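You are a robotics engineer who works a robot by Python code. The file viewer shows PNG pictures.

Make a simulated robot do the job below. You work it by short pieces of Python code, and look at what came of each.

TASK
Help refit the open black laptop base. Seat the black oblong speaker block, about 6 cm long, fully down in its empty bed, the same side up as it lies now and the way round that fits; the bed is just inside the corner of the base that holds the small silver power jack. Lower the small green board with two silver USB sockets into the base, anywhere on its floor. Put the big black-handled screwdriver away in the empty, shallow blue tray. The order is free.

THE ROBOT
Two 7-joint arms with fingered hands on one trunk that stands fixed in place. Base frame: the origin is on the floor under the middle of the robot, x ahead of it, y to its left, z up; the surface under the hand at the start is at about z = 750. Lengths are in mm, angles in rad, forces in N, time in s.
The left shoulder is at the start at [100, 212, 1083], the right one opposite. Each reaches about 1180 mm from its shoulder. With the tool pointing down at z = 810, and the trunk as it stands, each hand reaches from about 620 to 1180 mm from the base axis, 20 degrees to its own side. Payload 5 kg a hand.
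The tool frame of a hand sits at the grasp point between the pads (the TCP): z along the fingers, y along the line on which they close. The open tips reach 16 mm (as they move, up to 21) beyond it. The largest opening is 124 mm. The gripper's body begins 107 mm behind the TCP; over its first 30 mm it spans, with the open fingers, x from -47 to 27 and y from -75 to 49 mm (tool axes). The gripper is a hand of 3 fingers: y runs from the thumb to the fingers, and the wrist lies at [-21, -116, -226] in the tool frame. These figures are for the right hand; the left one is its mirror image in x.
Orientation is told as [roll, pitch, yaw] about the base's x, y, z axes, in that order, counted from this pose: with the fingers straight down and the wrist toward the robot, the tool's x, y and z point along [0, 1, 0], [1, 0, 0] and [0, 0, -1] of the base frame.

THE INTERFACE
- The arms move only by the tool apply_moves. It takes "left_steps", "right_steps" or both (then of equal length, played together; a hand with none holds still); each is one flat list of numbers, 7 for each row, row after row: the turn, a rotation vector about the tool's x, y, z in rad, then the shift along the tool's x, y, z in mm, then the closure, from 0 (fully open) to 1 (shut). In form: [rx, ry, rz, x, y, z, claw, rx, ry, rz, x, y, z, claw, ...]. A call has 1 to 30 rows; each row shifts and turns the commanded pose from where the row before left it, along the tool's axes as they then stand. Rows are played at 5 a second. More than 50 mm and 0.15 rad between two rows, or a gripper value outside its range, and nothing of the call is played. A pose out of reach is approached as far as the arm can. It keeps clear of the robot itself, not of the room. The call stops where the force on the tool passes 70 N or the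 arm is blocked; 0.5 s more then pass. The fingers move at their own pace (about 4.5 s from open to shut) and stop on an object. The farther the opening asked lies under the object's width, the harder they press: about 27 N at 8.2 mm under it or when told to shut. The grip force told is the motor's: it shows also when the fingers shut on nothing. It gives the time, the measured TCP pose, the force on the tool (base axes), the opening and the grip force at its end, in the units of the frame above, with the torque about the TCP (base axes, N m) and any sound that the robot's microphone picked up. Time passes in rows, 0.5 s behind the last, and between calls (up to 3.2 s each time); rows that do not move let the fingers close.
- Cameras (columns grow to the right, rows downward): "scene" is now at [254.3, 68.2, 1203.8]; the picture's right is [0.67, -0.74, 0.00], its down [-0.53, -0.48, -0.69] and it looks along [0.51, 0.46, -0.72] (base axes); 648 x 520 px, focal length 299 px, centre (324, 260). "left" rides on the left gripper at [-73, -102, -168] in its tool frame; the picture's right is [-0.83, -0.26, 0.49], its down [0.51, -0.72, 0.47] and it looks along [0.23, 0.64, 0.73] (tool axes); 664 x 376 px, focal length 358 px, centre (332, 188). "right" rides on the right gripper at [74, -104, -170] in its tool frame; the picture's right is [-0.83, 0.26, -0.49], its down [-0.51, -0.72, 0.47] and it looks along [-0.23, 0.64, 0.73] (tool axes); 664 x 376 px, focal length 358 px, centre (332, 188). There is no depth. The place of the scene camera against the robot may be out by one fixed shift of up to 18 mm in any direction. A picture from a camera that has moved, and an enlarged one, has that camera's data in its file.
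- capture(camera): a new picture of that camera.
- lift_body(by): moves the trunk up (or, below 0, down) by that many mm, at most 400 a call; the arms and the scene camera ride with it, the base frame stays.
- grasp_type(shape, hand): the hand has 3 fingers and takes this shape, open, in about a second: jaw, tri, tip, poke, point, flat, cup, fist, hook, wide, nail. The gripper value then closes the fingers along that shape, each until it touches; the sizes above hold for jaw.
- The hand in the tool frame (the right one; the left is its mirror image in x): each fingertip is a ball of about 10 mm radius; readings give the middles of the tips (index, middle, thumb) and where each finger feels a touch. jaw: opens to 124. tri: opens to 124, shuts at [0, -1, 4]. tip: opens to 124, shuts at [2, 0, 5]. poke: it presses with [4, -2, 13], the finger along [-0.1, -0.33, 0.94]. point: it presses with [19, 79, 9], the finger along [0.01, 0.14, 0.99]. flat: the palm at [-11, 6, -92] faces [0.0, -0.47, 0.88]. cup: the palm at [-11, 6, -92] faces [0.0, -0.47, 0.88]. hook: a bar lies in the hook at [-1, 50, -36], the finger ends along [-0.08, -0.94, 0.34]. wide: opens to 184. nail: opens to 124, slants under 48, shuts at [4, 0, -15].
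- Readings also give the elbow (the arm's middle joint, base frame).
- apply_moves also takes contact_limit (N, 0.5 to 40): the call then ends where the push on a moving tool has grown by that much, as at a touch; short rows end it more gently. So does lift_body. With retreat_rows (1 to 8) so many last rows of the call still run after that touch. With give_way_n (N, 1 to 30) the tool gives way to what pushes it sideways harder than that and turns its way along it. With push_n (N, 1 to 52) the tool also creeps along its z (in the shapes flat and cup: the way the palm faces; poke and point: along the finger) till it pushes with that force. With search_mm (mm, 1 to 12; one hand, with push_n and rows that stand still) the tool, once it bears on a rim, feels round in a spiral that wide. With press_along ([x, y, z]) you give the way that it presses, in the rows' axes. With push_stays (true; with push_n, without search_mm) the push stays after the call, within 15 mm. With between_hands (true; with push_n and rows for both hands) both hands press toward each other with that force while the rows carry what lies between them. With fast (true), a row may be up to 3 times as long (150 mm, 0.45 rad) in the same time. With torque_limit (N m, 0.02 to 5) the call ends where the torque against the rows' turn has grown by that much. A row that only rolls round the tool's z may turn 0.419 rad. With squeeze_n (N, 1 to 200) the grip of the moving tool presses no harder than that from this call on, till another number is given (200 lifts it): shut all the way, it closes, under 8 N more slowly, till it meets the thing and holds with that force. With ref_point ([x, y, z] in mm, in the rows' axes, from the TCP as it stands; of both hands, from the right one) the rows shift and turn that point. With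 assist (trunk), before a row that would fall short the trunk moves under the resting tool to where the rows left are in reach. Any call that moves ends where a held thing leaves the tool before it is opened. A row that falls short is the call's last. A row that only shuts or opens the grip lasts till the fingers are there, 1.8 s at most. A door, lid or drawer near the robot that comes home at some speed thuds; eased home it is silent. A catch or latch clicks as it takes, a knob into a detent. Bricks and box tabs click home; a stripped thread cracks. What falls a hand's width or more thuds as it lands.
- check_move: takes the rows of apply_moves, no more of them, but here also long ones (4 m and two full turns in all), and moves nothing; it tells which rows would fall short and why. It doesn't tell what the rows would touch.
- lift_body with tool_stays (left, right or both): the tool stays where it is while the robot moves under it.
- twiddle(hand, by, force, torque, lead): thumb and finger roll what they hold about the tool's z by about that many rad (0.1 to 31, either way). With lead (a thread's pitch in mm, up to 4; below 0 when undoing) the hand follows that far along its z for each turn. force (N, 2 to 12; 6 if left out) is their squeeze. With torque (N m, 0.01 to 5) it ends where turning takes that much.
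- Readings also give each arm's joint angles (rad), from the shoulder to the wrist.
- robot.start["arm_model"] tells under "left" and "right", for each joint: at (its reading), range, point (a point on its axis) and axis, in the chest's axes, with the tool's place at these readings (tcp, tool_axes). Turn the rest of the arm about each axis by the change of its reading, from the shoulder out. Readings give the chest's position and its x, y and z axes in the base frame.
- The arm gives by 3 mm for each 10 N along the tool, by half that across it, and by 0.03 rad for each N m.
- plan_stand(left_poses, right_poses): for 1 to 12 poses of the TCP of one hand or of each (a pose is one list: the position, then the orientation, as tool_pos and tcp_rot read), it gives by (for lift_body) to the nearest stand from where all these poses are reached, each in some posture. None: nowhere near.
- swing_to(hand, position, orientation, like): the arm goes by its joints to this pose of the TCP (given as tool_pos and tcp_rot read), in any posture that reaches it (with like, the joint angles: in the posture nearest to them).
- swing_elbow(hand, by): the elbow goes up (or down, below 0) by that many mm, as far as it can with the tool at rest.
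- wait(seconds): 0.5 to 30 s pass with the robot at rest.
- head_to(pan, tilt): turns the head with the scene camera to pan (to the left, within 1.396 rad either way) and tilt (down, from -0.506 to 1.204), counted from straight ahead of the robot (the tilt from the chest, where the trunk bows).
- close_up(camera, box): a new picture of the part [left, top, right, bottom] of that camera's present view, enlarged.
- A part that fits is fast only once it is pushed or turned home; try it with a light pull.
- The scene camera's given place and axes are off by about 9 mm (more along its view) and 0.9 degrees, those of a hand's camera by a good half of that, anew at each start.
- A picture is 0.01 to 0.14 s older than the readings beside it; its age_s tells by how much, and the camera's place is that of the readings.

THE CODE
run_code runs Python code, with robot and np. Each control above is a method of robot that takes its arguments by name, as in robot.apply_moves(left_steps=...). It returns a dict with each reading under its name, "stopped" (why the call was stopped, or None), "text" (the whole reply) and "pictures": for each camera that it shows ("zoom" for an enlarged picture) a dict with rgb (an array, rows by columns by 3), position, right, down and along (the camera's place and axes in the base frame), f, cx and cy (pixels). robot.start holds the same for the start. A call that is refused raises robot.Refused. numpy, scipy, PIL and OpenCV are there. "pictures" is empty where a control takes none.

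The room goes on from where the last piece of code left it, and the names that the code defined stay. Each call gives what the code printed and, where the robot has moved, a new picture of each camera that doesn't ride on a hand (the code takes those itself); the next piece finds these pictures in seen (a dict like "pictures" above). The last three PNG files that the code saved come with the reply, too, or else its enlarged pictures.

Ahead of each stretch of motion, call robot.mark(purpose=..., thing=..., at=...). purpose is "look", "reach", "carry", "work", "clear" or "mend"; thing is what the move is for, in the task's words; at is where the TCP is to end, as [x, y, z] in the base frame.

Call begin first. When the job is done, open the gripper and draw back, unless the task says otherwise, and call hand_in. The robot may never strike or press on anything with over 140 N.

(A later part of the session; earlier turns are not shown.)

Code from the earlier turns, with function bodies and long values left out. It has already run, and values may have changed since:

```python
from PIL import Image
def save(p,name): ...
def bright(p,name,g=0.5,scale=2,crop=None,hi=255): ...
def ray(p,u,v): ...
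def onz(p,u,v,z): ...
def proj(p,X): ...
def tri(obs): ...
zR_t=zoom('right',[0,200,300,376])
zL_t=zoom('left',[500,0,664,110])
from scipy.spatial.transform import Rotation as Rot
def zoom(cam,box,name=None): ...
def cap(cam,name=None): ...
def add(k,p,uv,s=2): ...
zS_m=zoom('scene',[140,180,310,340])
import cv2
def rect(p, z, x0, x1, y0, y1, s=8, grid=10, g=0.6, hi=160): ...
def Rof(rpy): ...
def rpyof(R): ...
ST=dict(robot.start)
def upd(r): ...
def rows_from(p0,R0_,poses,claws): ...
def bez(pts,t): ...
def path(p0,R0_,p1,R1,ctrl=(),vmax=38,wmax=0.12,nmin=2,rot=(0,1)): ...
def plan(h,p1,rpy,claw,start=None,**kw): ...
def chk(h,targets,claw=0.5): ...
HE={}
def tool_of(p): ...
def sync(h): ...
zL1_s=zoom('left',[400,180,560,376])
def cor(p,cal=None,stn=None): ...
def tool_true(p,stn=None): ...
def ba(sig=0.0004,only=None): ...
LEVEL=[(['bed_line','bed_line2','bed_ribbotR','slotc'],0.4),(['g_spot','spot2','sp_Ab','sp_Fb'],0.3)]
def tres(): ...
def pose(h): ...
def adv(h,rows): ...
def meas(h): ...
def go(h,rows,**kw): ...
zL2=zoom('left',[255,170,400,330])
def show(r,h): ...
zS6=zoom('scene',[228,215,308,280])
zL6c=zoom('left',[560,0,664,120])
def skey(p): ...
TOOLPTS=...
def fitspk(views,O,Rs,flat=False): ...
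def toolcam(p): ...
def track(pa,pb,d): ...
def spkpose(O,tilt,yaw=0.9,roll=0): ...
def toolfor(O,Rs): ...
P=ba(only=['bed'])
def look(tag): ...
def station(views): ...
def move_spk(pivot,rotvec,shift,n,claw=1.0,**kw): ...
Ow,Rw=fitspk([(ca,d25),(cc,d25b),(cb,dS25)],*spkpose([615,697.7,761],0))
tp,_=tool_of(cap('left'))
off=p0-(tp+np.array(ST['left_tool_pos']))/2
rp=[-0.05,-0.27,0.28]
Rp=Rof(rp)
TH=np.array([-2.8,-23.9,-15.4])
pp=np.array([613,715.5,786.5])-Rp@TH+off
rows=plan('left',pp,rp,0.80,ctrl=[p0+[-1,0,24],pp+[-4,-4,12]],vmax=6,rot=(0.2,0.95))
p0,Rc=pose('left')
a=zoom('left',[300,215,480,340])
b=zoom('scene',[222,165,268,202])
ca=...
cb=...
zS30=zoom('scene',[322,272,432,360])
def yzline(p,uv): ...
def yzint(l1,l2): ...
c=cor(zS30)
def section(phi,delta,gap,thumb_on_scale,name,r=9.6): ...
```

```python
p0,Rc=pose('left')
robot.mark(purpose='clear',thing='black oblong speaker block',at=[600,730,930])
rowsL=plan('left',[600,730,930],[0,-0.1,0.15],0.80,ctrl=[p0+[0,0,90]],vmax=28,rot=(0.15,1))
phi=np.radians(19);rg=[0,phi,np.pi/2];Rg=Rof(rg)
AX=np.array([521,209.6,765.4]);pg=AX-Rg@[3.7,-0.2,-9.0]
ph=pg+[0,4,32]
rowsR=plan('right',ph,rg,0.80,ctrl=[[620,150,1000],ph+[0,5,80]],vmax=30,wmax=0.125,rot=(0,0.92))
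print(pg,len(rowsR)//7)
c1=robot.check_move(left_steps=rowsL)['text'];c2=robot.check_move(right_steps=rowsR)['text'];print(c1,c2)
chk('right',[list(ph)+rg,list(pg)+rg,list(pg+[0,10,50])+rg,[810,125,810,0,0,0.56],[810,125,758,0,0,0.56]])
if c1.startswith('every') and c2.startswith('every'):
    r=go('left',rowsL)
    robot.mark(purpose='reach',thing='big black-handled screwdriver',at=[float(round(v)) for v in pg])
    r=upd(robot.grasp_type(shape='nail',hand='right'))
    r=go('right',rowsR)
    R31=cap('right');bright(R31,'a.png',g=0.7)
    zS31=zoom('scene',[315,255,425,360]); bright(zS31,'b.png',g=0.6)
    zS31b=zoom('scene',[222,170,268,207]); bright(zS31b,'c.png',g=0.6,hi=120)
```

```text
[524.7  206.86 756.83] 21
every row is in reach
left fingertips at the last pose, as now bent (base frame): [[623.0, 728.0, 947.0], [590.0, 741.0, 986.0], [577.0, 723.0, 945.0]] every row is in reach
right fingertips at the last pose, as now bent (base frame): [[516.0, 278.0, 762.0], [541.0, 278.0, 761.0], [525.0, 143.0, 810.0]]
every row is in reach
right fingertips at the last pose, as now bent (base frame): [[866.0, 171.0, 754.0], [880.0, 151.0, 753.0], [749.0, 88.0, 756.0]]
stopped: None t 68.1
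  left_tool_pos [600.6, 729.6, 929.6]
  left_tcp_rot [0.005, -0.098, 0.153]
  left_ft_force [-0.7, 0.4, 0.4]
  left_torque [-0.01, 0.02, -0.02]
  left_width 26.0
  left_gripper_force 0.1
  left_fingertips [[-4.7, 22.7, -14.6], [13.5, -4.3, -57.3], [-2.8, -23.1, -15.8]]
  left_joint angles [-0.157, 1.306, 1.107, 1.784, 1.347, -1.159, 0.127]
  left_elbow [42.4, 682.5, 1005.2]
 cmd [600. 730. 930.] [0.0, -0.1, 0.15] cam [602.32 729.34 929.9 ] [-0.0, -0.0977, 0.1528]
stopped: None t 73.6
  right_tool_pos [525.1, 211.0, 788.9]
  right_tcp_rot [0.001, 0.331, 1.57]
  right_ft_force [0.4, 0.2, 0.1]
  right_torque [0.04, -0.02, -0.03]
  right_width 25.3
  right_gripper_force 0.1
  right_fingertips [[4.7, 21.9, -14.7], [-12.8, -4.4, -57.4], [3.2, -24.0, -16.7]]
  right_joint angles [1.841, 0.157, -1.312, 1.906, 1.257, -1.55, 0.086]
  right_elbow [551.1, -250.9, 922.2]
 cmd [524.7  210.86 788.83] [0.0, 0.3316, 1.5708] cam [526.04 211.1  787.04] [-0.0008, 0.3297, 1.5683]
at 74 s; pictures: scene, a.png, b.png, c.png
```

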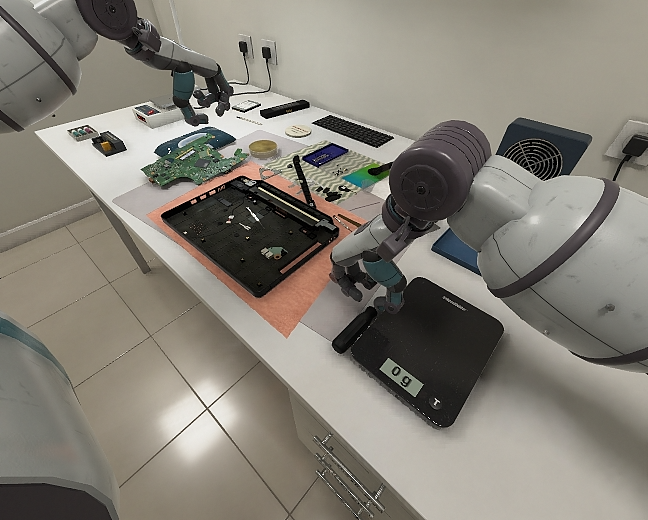

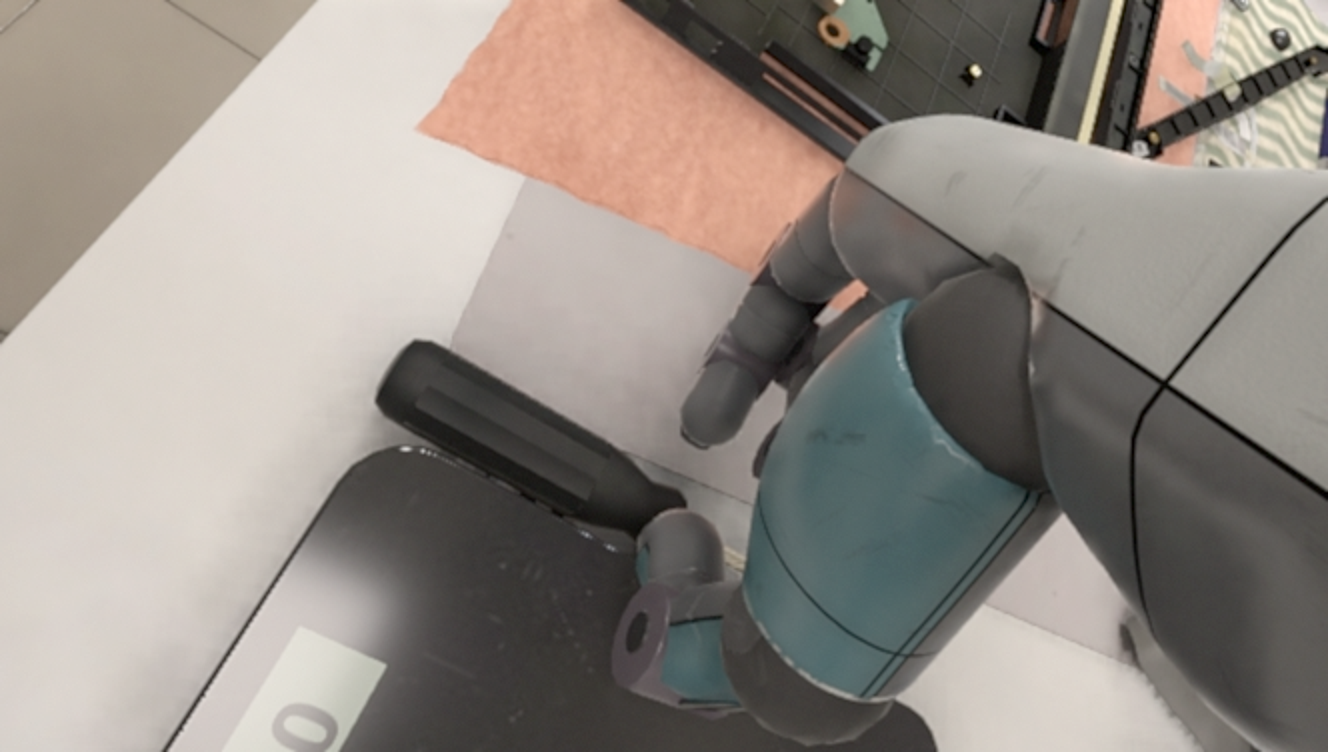

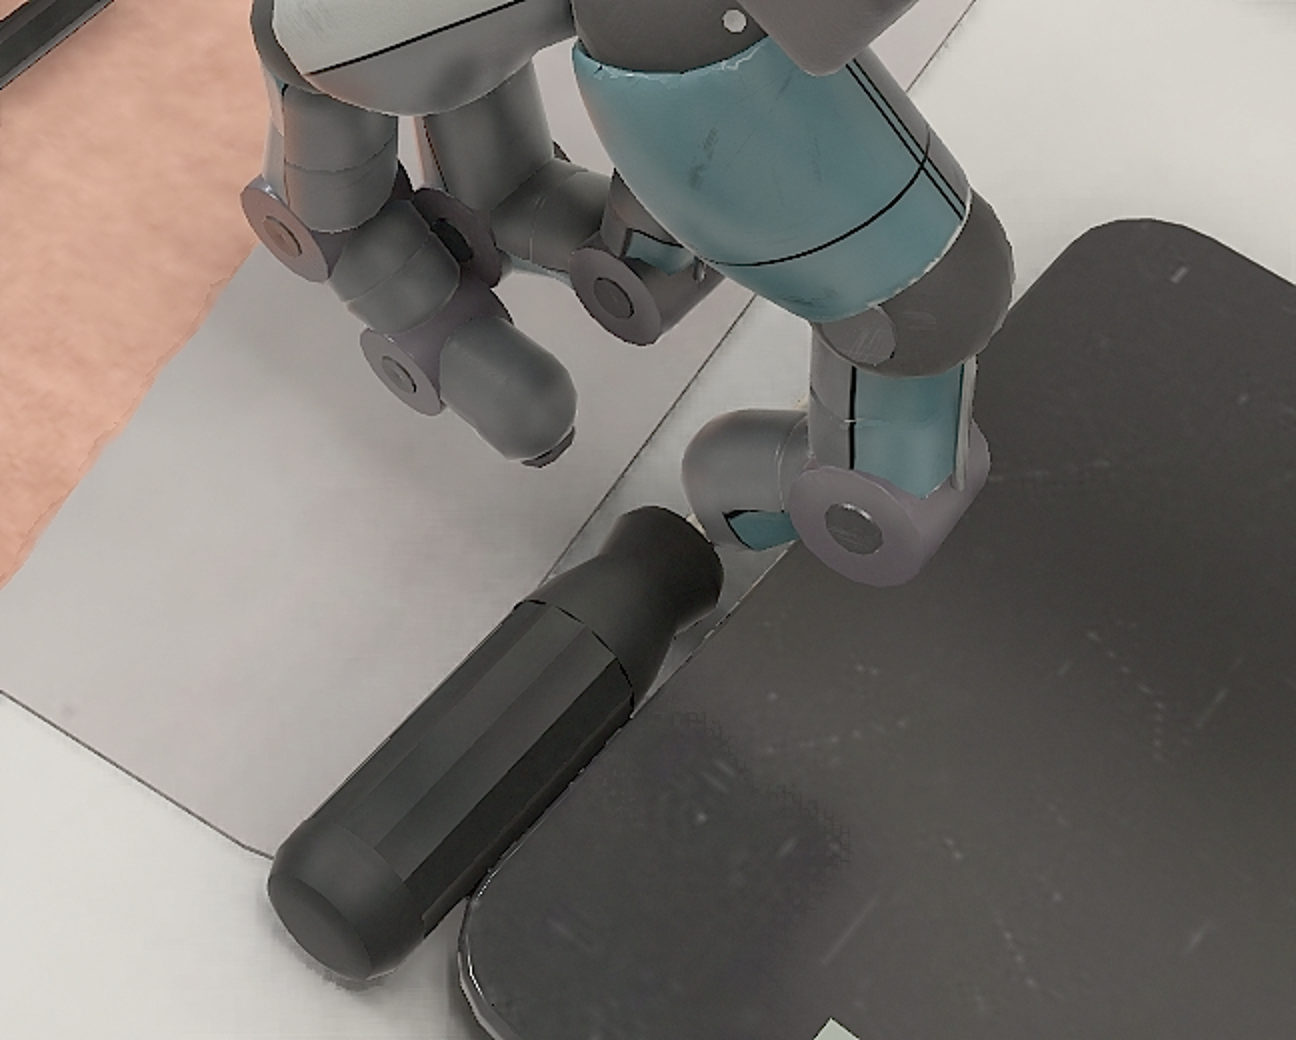

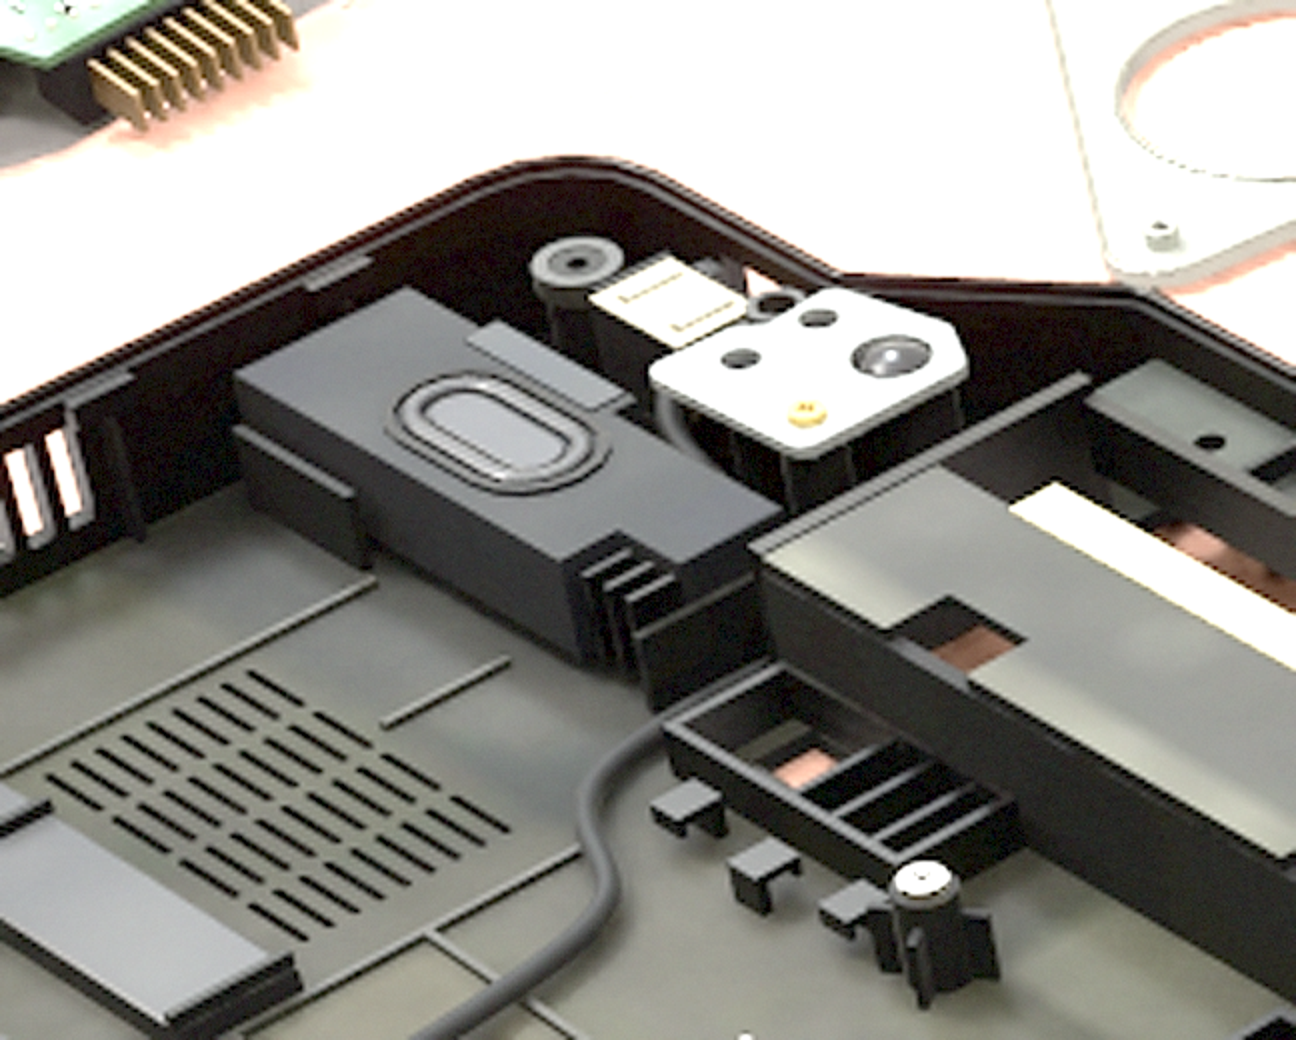

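```python
zR31=zoom('right',[170,150,400,350]); bright(zR31,'a.png',g=0.6,hi=200)
zR31b=zoom('right',[190,0,520,140]); bright(zR31b,'b.png',g=0.7)
zS31c=zoom('scene',[275,255,420,370]); bright(zS31c,'c.png',g=0.7)
```

```text
at 74 s; pictures: a.png, b.png, c.png
```

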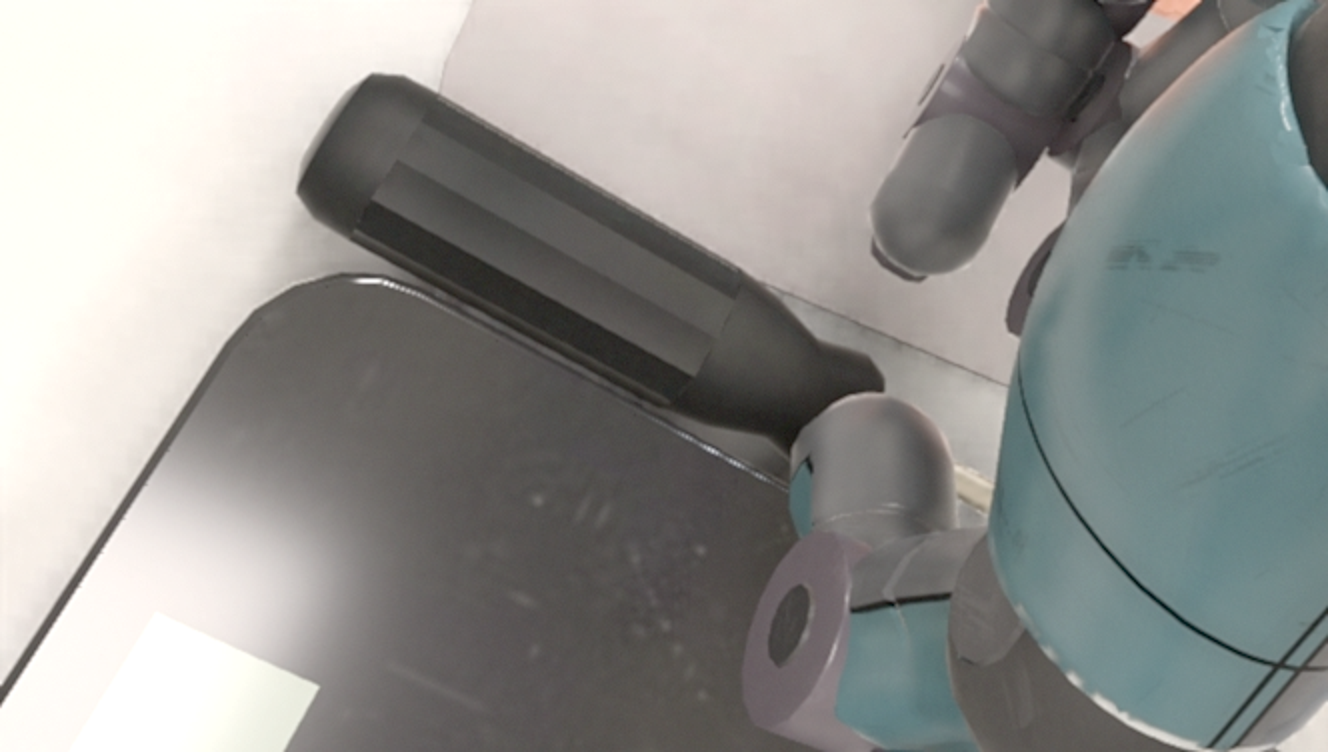

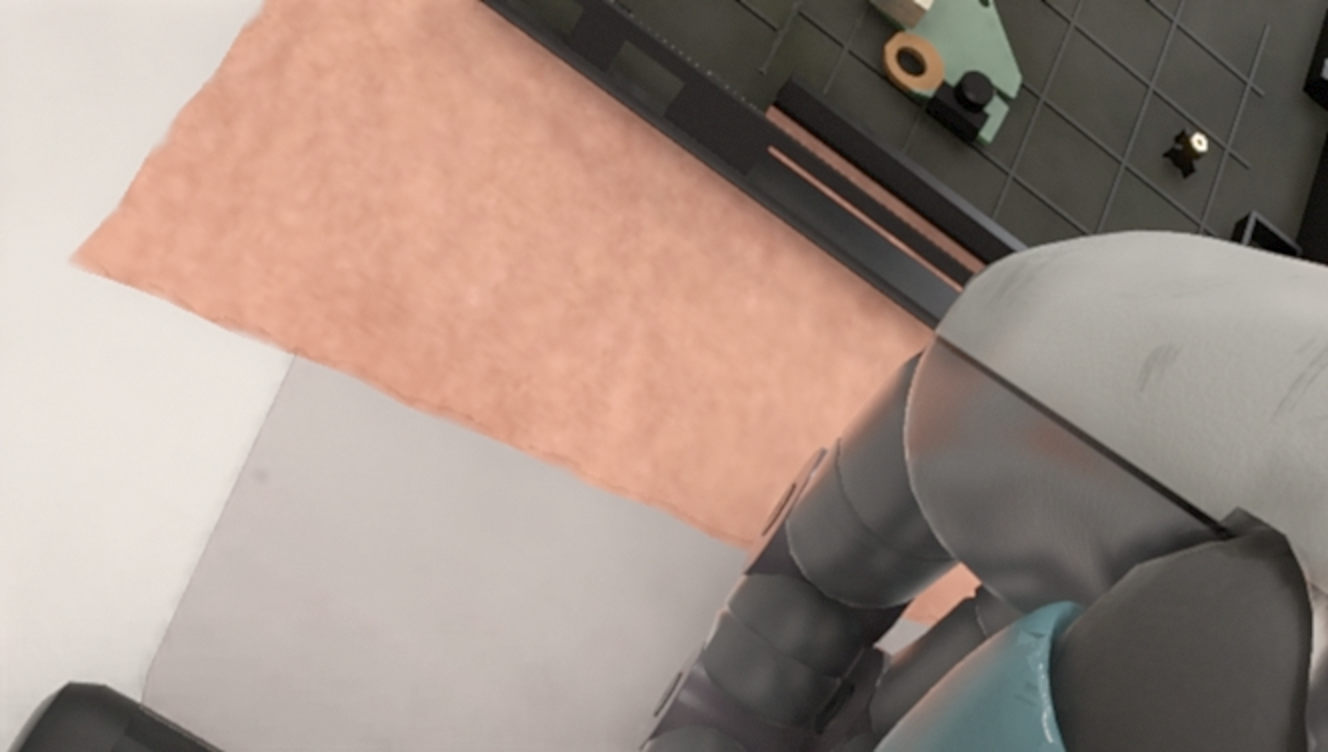

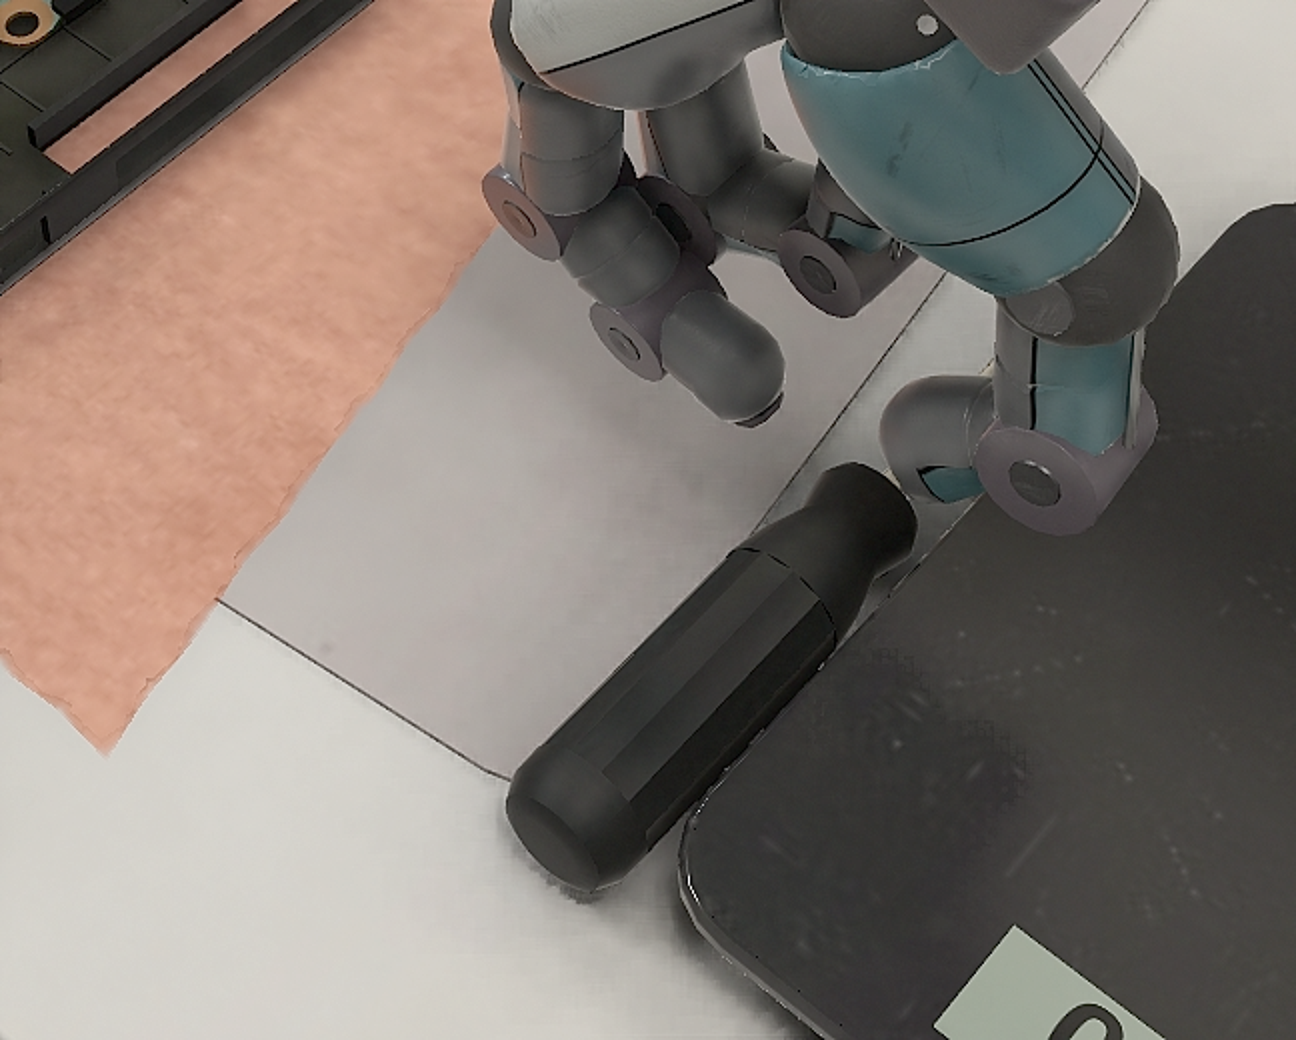

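```python
add('r_spot',zR31b,(261,475));add('r_spot',zS31c,(327,648));add('r_spot',zS31,(68,710))
add('r_d1',zR31,(158,613));add('r_d1',zS31c,(933,1025))
add('r_d2',zR31,(320,686));add('r_d2',zS31c,(1015,925))
add('r_s',zR31,(537,499));add('r_s',zS31c,(897,744));add('r_s',zS31,(701,818))
add('r_post',zR31b,(1199,144));add('r_post',zS6,(1011,271));add('r_post',zS_m,(1075,339))
add('r_f1',zR31,(372,200));add('r_f1',zS31,(405,880))
add('r_f2',zR31,(694,377));add('r_f2',zS31,(615,658))
add('r_kt',zR31,(791,626));add('r_kt',zS31,(854,528))
add('r_ki',zR31,(932,84));add('r_ki',zS31,(399,375))
add('r_nail',zR31,(893,269));add('r_nail',zS31,(560,455))
ftr=np.array(ST['right_fingertips'])
TOOLPTS+=[(zR31,928/2,217/2,R31,ftr[0],0.003),(zR31,873/2,470/2,R31,ftr[2],0.005),(zS31,521/2,403/2,R31,ftr[0],0.002),(zS31,752/2,478/2,R31,ftr[2],0.003)]
LEVEL[1]=(['g_spot','spot2','sp_Ab','sp_Fb','r_spot'],0.3)
P=ba(only=['r_','t_','sd','scr']);tres()
tp,TR=tool_true(R31);print('tcp',tp,rpyof(TR))
for k in ['r_kt','r_ki','r_nail']: print(k,TR.T@(P[k]-tp))
def midray(p,u1,u2):
    o,d1=ray(cor(p),u1[0]/2,u1[1]/2);_,d2=ray(cor(p),u2[0]/2,u2[1]/2);return o,(d1+d2)/np.linalg.norm(d1+d2)
def mid2(p,u1,u2):
    o,d1=yzline(p,u1);_,d2=yzline(p,u2);d1/=np.linalg.norm(d1);d2/=np.linalg.norm(d2);return (o,(d1+d2)/2),np.linalg.norm(d1-d2)/2
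l1,a1=mid2(zR31,(600,186),(540,336));l2,a2=mid2(zS30,(285,650),(310,906))
for z in(764.5,765.5,766.5):
    print(z,[(l[0][0]+l[1][0]*(z-l[0][1])/l[1][1],a*np.linalg.norm(l[1])*(z-l[0][1])/l[1][1]) for l,a in((l1,a1),(l2,a2))])
for p,u1,u2 in[(zR31,(820,342),(768,437)),(zS30,(506,463),(598,549))]:
    o,d=midray(p,u1,u2);print('neck',o+d*(765.3-o[2])/d[2])
```

```text
cost 208.712382840684 427 max 3.2939256890361817
scene [-4.38  0.87  4.1 ] [ 0.2   0.08 -0.29] sd [0.91 0.82 0.76] [0.07 0.07 0.06]
left [  2.28  -3.31 -16.47] [-0.77  0.51  0.09] sd [0.4  0.41 0.57] [0.08 0.08 0.07]
right [ 0.03  5.37 -0.96] [-0.14  0.01 -0.1 ] sd [0.61 0.62 0.82] [0.11 0.1  0.08]
left [ 338.4  508.9 1204.7] [-0.5   0.07 -0.6 ] [-0.    0.   -0.03]
left [411.6 375.4 923.2] [-1.27 -0.46 -0.14] [ 0.01 -0.03 -0.01]
left [ 432.8  369.6 1002. ] [0.78 2.11 0.5 ] [-0.04  0.01  0.04]
left [477.4 626.4 922.9] [ 0.56 -0.31 -0.  ] [0.02 0.01 0.  ]
left [497.7 573.3 964.5] [ 0.67 -0.22  0.54] [0.   0.03 0.01]
left [529.4 188.9 922.9] [ 0.28 -0.2   0.08] [ 0.    0.01 -0.  ]
left [535.4 189.2 971.8] [ 0.29 -0.12  0.67] [-0.02 -0.    0.02]
left [597.9 666.2 944. ] [-0.22 -0.48 -0.35] [ 0.01 -0.02 -0.  ]
left [786.6 276.1 967.3] [ 0.75 -0.18 -0.14] [ 0.02  0.05 -0.02]
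left [790.3 275.4 937.7] [-1.2   0.67 -0.31] [-0.03 -0.04 -0.01]
right [451.8 167.9 981.5] [-0.19 -0.66 -0.29] [ 0.01 -0.02 -0.  ]
right [ 695.8  113.3 1207.4] [ 0.15 -0.26 -0.1 ] [-0.01  0.01 -0.02]
right [ 695.8  113.6 1207.4] [0.08 0.2  0.47] [0.01 0.   0.02]
scene [ 254.    68.5 1204.3] [-0.03 -0.03 -0.01] [ 0.01 -0.01 -0.  ]
scene [ 254.1   68.2 1204.1] [0.01 0.02 0.  ] [-0.  0. -0.]
scene [ 254.1   68.3 1204.5] [-0.06 -0.01 -0.01] [ 0.   -0.01  0.  ]
scene [ 254.2   68.2 1204.1] [ 0.02 -0.03 -0.01] [ 0.  0. -0.]
scene [ 254.2   68.2 1204.2] [-0.01 -0.03 -0.02] [ 0. -0.  0.]
scene [ 254.2   68.6 1204.6] [ 0.01  0.   -0.02] [-0.  0.  0.]
scene [ 254.3   68.2 1203.8] [-0.07  0.    0.04] [ 0.   -0.    0.01]
scene [ 254.4   68.2 1203.8] [0.09 0.04 0.02] [-0.    0.01 -0.  ]
scene [ 254.4   68.2 1204.1] [0.03 0.1  0.01] [-0.02  0.   -0.  ]
scene [ 254.5   68.3 1204. ] [ 0.01 -0.06 -0.  ] [ 0.01  0.   -0.  ]
t_nl [756.36 212.92 765.08] [0.53, 0.48, 0.3, 0.21] [0.55 0.37 0.69]
t_fl [862.84 213.62 763.51] [0.37, 0.73, 0.6] [0.88 0.43 0.85]
t_fr [861.23  46.45 764.93] [0.03, 0.03] [0.85 0.51 0.98]
t_nr [755.5   47.43 766.23] [0.37, 0.49, 0.36] [0.64 0.47 0.85]
scratch [645.78 175.01 769.1 ] [0.21, 0.09, 0.15] [0.52 0.41 0.73]
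sd_tip [630.91 209.89 763.76] [0.14, 0.25, 0.1, 0.1, 0.16] [0.47 0.39 0.67]
r_spot [442.9  271.45 752.6 ] [0.09, 0.13, 0.22] [0.56 0.65 0.71]
r_d1 [451.87 139.75 769.74] [0.01, 0.01] [0.63 0.58 1.02]
r_d2 [475.69 139.65 769.81] [0.11, 0.11] [0.67 0.58 1.07]
r_s [490.47 174.56 769.58] [0.06, 0.03, 0.03] [0.69 0.59 1.1 ]
r_post [583.94 472.71 760.2 ] [0.12, 0.15, 0.26] [1.48 2.02 2.04]
r_f1 [447.02 201.21 775.23] [0.04, 0.04] [0.61 0.63 1.  ]
r_f2 [502.71 201.33 774.16] [0.14, 0.14] [0.73 0.64 1.26]
r_kt [512.57 171.54 830.2 ] [0.04, 0.04] [0.88 0.6  1.25]
r_ki [511.81 257.21 793.76] [0.02, 0.02] [0.79 0.79 1.28]
r_nail [520.65 228.53 788.23] [0.14, 0.14] [0.86 0.74 1.45]
left [ -1.9  35.1 -12. ] [-0.08  0.24]
left [ -1.9 -35.9 -12.8] [-0.16 -0.61]
scene [ -1.9  35.1 -12. ] [ 0.77 -1.19]
scene [ -1.9 -35.9 -12.8] [-1.59  1.13]
scene [ -0.2 -71.9   1.7] [ 0.41 -1.02]
scene [-9.1 70.7  4.3] [-0.62  0.24]
left [16.3 71.   4.8] [0.08 0.72]
left [-9.1 70.7  4.3] [ 0.86 -0.41]
scene [ -1.9  35.1 -12. ] [ 0.11 -0.31]
scene [ -1.9 -35.9 -12.8] [-0.2  -0.81]
scene [ -5.1  24.3 -14. ] [ 0.62 -0.09]
scene [ -3.6 -27.  -16. ] [0.22 0.25]
scene [-0.8 28.1  5.8] [-0.03  0.26]
scene [  0.3 -28.8   4.1] [ 0.79 -1.02]
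right [-0.8 28.1  5.8] [-0.2  0.7]
right [  0.3 -28.8   4.1] [-0.38 -1.32]
left [-0.8 28.1  5.8] [0.69 0.39]
right [  4.7  21.9 -14.7] [0.34 0.23]
right [  3.2 -24.  -16.7] [-0.16  0.88]
scene [  4.7  21.9 -14.7] [0.43 0.55]
scene [  3.2 -24.  -16.7] [-0.53  0.61]
tcp [525.41 211.5  787.35] [-0.    0.33  1.57]
r_kt [ 12.74 -51.7  -27.6 ]
r_ki [ 13.68  41.14 -20.86]
r_nail [ 4.8  15.82 -6.34]
764.5 [(np.float64(209.90897290584178), np.float64(12.768326972168317)), (np.float64(209.70863165693018), np.float64(13.073214777715242))]
765.5 [(np.float64(209.6948992449672), np.float64(12.70950466658785)), (np.float64(209.39486046118776), np.float64(13.043267259918307))]
766.5 [(np.float64(209.4808255840926), np.float64(12.650682361007384)), (np.float64(209.08108926544537), np.float64(13.013319742121375))]
neck [521.34 209.07 765.3 ]
neck [521.16 209.73 765.3 ]
at 74 s; pictures: none, as the robot has not moved
```

```python
HE['right']=(np.array([73.6,-103.5,-168.6]),HE['right'][1])
p0,Rc=pose('right')
d=np.array([-0.3,-1.8,-31.0])
rows=plan('right',p0+d,rpyof(Rc),0.83,ctrl=[p0+[-0.3,-0.8,-18]],vmax=5)
r=go('right',rows,contact_limit=2.5)
def lookR():
    a=zoom('right',[170,130,420,330]); bright(a,'a.png',g=0.6,hi=200)
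    b=zoom('scene',[322,268,432,358]); bright(b,'b.png',g=0.6)
    return a,b
W32=lookR()
```

```text
stopped: None t 75.8
  right_tool_pos [525.8, 211.3, 758.3]
  right_tcp_rot [0.001, 0.329, 1.57]
  right_ft_force [0.3, -0.2, -0.4]
  right_torque [-0.03, -0.02, -0.02]
  right_width 19.9
  right_gripper_force 0.2
  right_fingertips [[5.4, 20.6, -14.8], [-12.8, -4.4, -57.4], [2.8, -20.5, -16.5]]
  right_joint angles [1.812, 0.169, -1.351, 1.897, 1.22, -1.51, 0.072]
  right_elbow [544.6, -260.0, 907.0]
 cmd [524.4  209.06 757.83] [0.0, 0.3316, 1.5708] cam [525.13 211.24 759.06] [-0.0008, 0.3288, 1.5709]
at 76 s; pictures: scene, a.png, b.png
```

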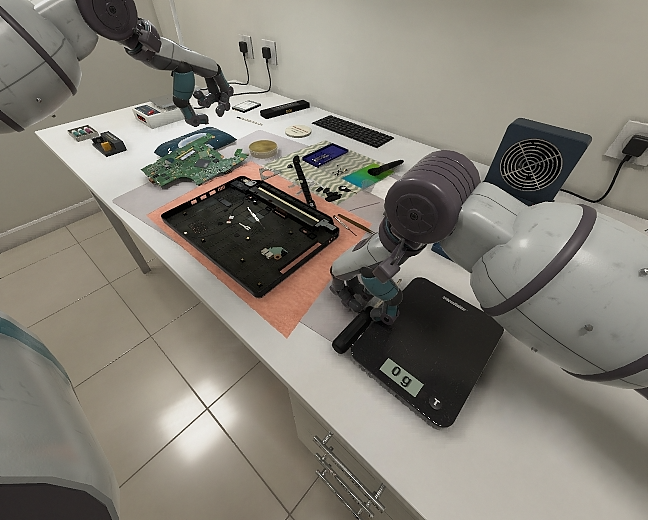

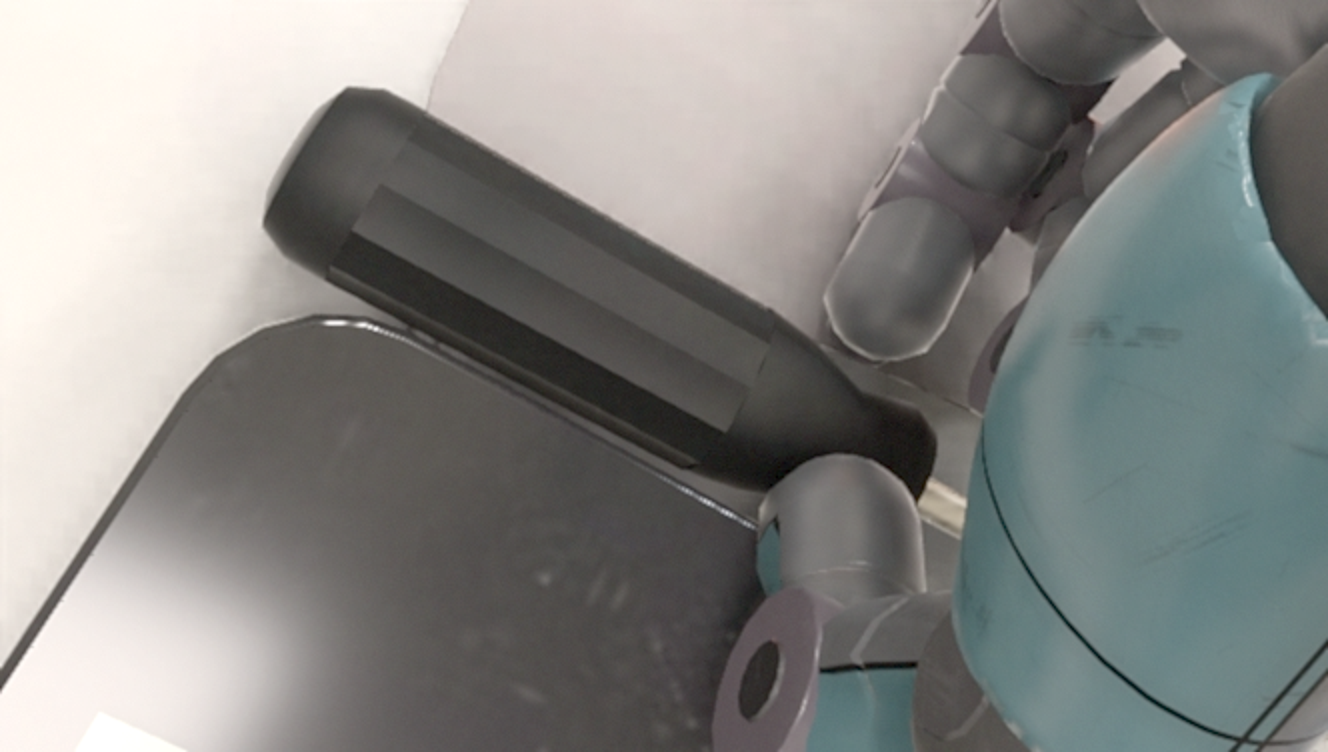

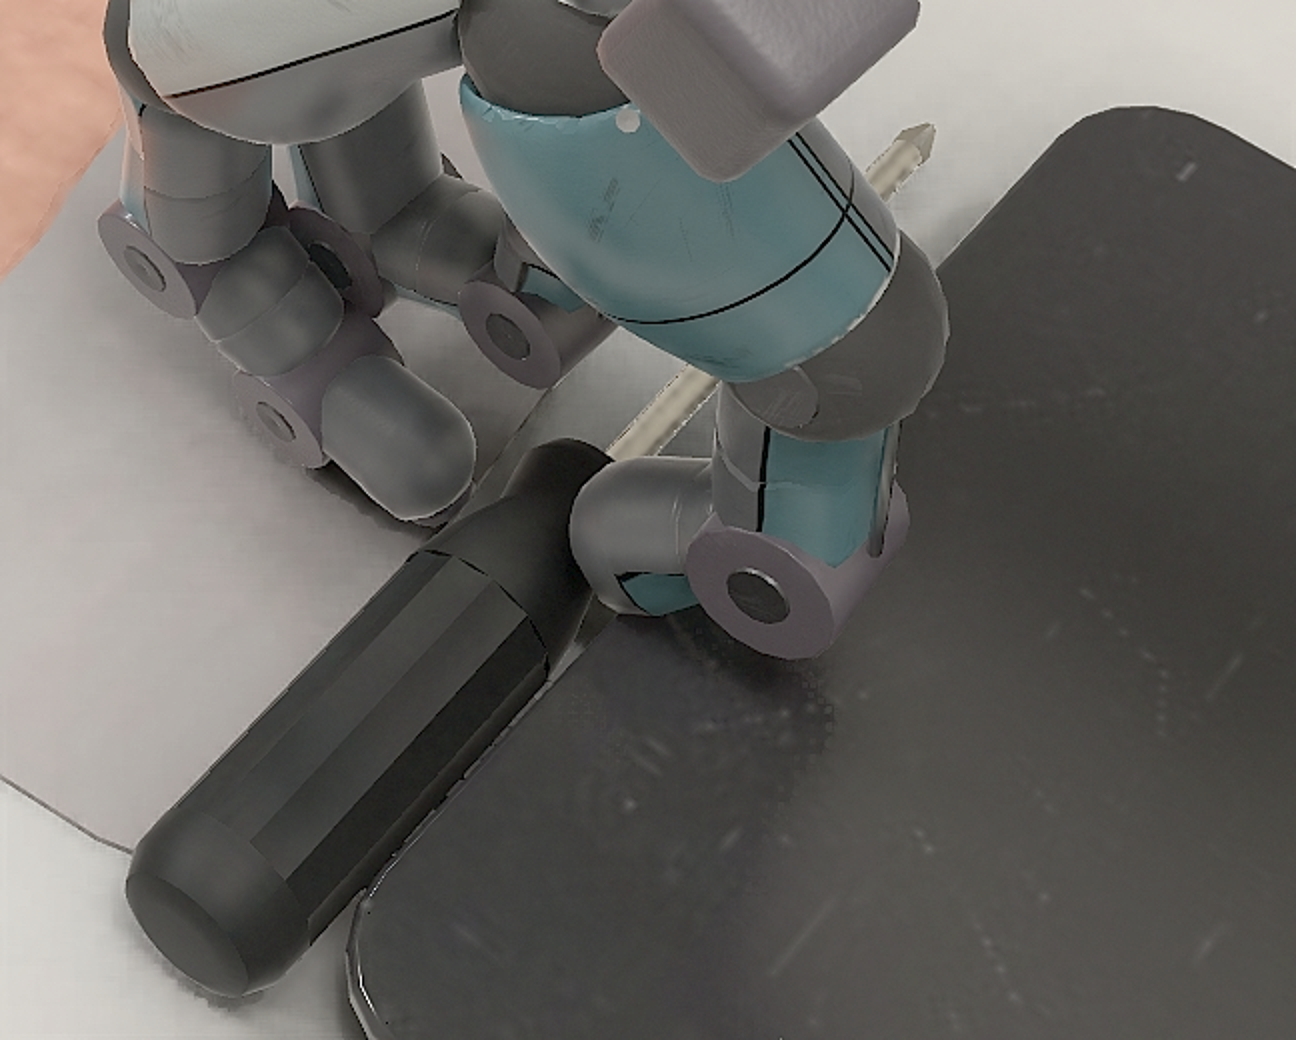

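```python
p0,Rc=pose('right');piv=p0+Rc@[2.8,-20.5,-16.5]
ps=[]
for i in range(1,4):
    Q=Rot.from_rotvec([-np.radians(2.0)*i/3,0,0]).as_matrix();ps.append((piv+Q@(p0-piv)+np.array([-0.3,0.6,-1.4])*i/3,Q@Rc))
print(ps[-1][0],rpyof(ps[-1][1]))
r=go('right',rows_from(p0,Rc,ps,[0.875]*3),contact_limit=5,squeeze_n=20)
W33=lookR()
```

```text
[524.1  208.87 755.95] [0.   0.37 1.57]
stopped: None t 76.8
  right_tool_pos [524.9, 208.7, 757.4]
  right_tcp_rot [0.003, 0.361, 1.57]
  right_ft_force [0.2, 0.7, 2.0]
  right_torque [0.05, 0.05, -0.01]
  right_width 17.5
  right_gripper_force 7.9
  right_fingertips [[4.4, 18.8, -14.4], [-13.2, -5.1, -66.4], [2.8, -19.2, -16.6]]
  right_touch [[8.8, 12.9, -4.5], None, [10.0, -13.4, -6.0]]
  right_joint angles [1.822, 0.157, -1.36, 1.885, 1.229, -1.534, 0.077]
  right_elbow [545.6, -249.7, 912.3]
 cmd [524.1  208.87 755.95] [0.0, 0.3665, 1.5708] cam [525.13 209.02 757.64] [0.0023, 0.3612, 1.5701]
at 77 s; pictures: scene, a.png, b.png
```

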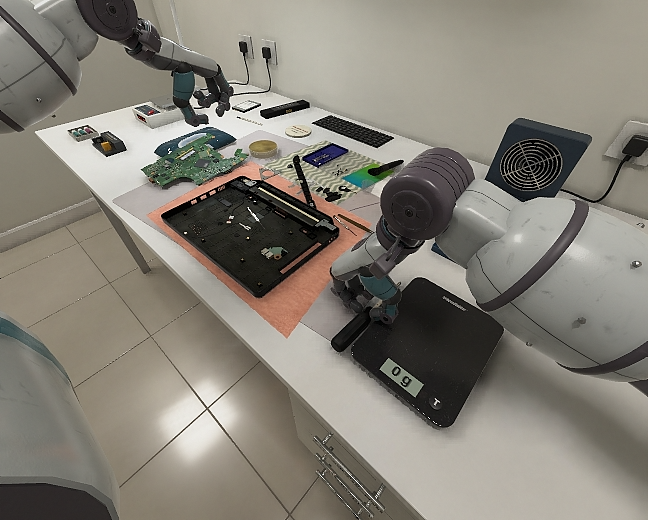

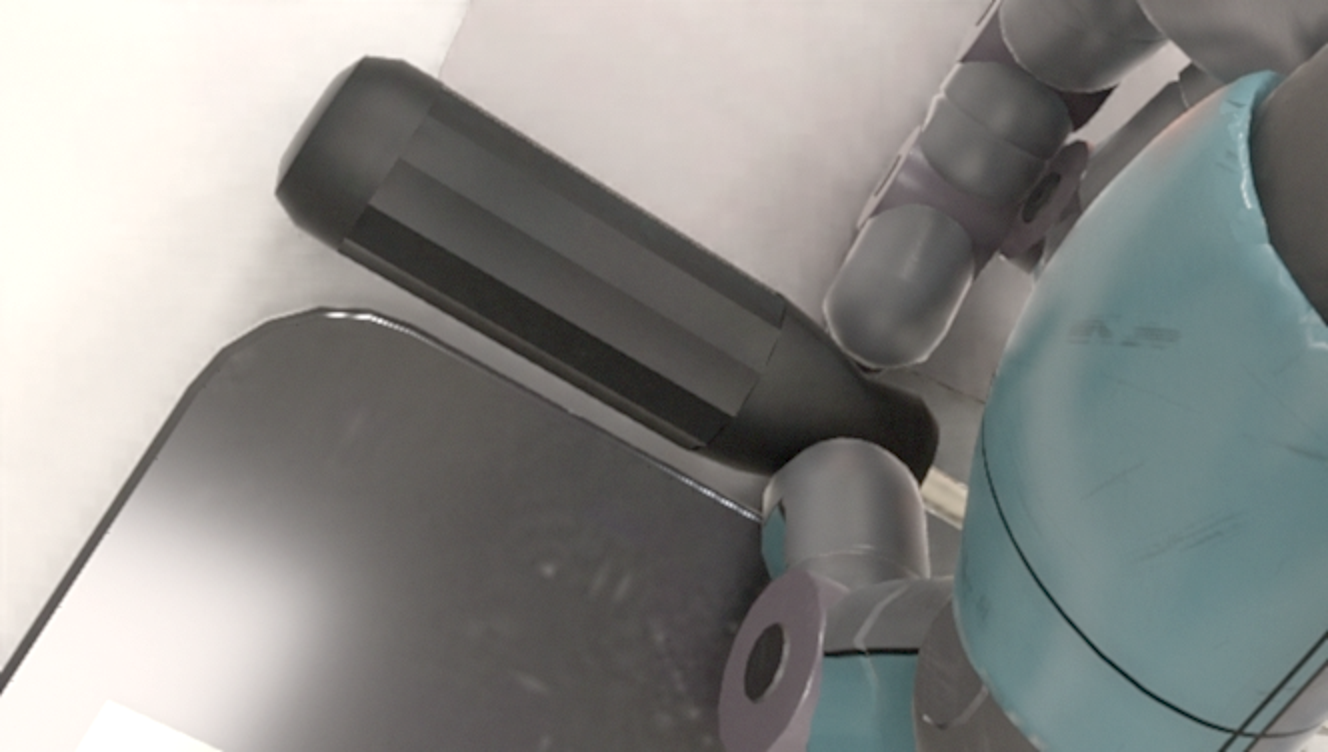

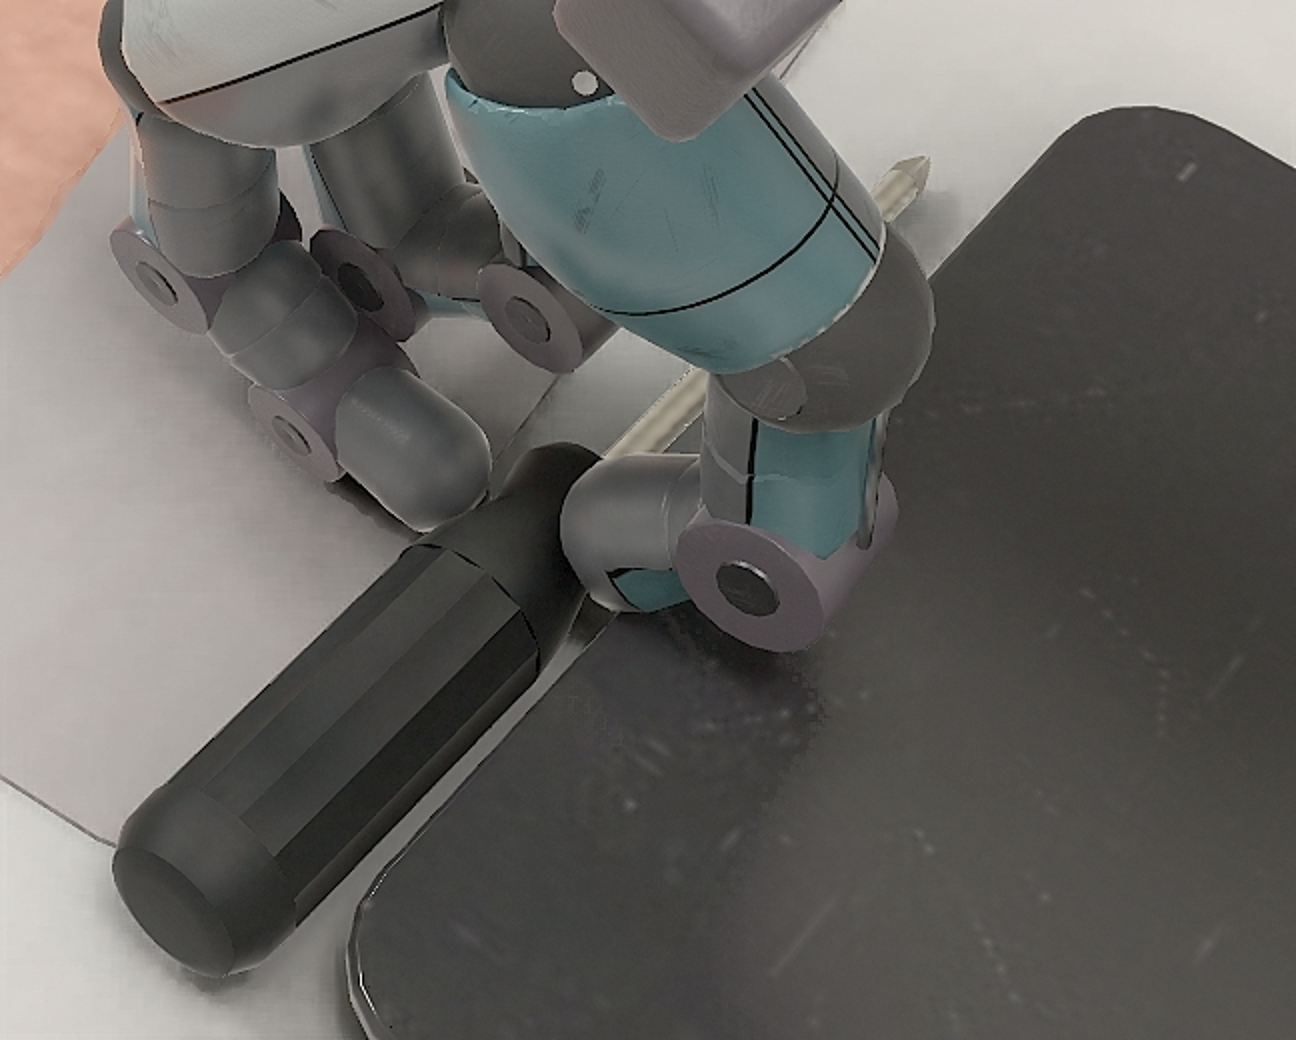

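```python
r=go('right',[0,0,0,0,0,0,1.0]*2,squeeze_n=20)
robot.mark(purpose='carry',thing='big black-handled screwdriver',at=[810,135,760])
p0,Rc=pose('right')
ds=[[0,0.5,3],[0,2,9],[0,4,16],[0,5.5,22],[0,6,25]]
r=go('right',rows_from(p0,Rc,[(p0+np.array(d),Rc) for d in ds],[1.0]*len(ds)))
a=zoom('right',[150,100,520,376]); bright(a,'a.png',g=0.6,hi=200)
b=zoom('scene',[315,255,435,355]); bright(b,'b.png',g=0.6)
W34=(a,b)
```

```text
stopped: None t 77.7
  right_tool_pos [525.0, 209.0, 757.3]
  right_tcp_rot [0.005, 0.36, 1.57]
  right_ft_force [0.3, 0.4, 3.0]
  right_mean force [0.15, -0.56, 2.74]
  right_torque [0.03, 0.01, 0.01]
  right_width 16.5
  right_gripper_force 19.6
  right_fingertips [[4.4, 18.8, -14.4], [-13.2, -3.6, -71.2], [1.9, -20.1, -16.1]]
  right_touch [[8.5, 13.6, -5.1], None, [9.6, -12.7, -6.2]]
  right_joint angles [1.822, 0.157, -1.36, 1.885, 1.229, -1.532, 0.077]
  right_elbow [545.6, -249.7, 912.3]
 cmd [524.1  208.87 755.95] [0.0, 0.3665, 1.5708] cam [525.06 209.35 757.56] [0.0027, 0.36, 1.5702]
stopped: stopped in row 5 (right hand): the held thing left the tool; the commanded pose is now the measured one t 78.7
  right_tool_pos [524.4, 215.9, 779.2]
  right_tcp_rot [0.003, 0.361, 1.57]
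  right_ft_force [-0.4, 0.2, 0.1]
  right_torque [0.03, -0.01, 0.02]
  right_width 0.9
  right_gripper_force 1.6
  right_fingertips [[5.5, 10.8, -14.0], [-13.0, -4.9, -58.7], [3.0, -9.9, -17.7]]
  right_joint angles [1.845, 0.136, -1.339, 1.881, 1.251, -1.559, 0.089]
  right_elbow [552.6, -243.5, 922.7]
  stopped in row 5 (right hand) the held thing left the tool; the commanded pose is now the measured one
 cmd [524.1  214.87 780.95] [0.0, 0.3665, 1.5708] cam [524.19 215.02 780.35] [0.0004, 0.3618, 1.5694]
at 79 s; pictures: scene, a.png, b.png
```

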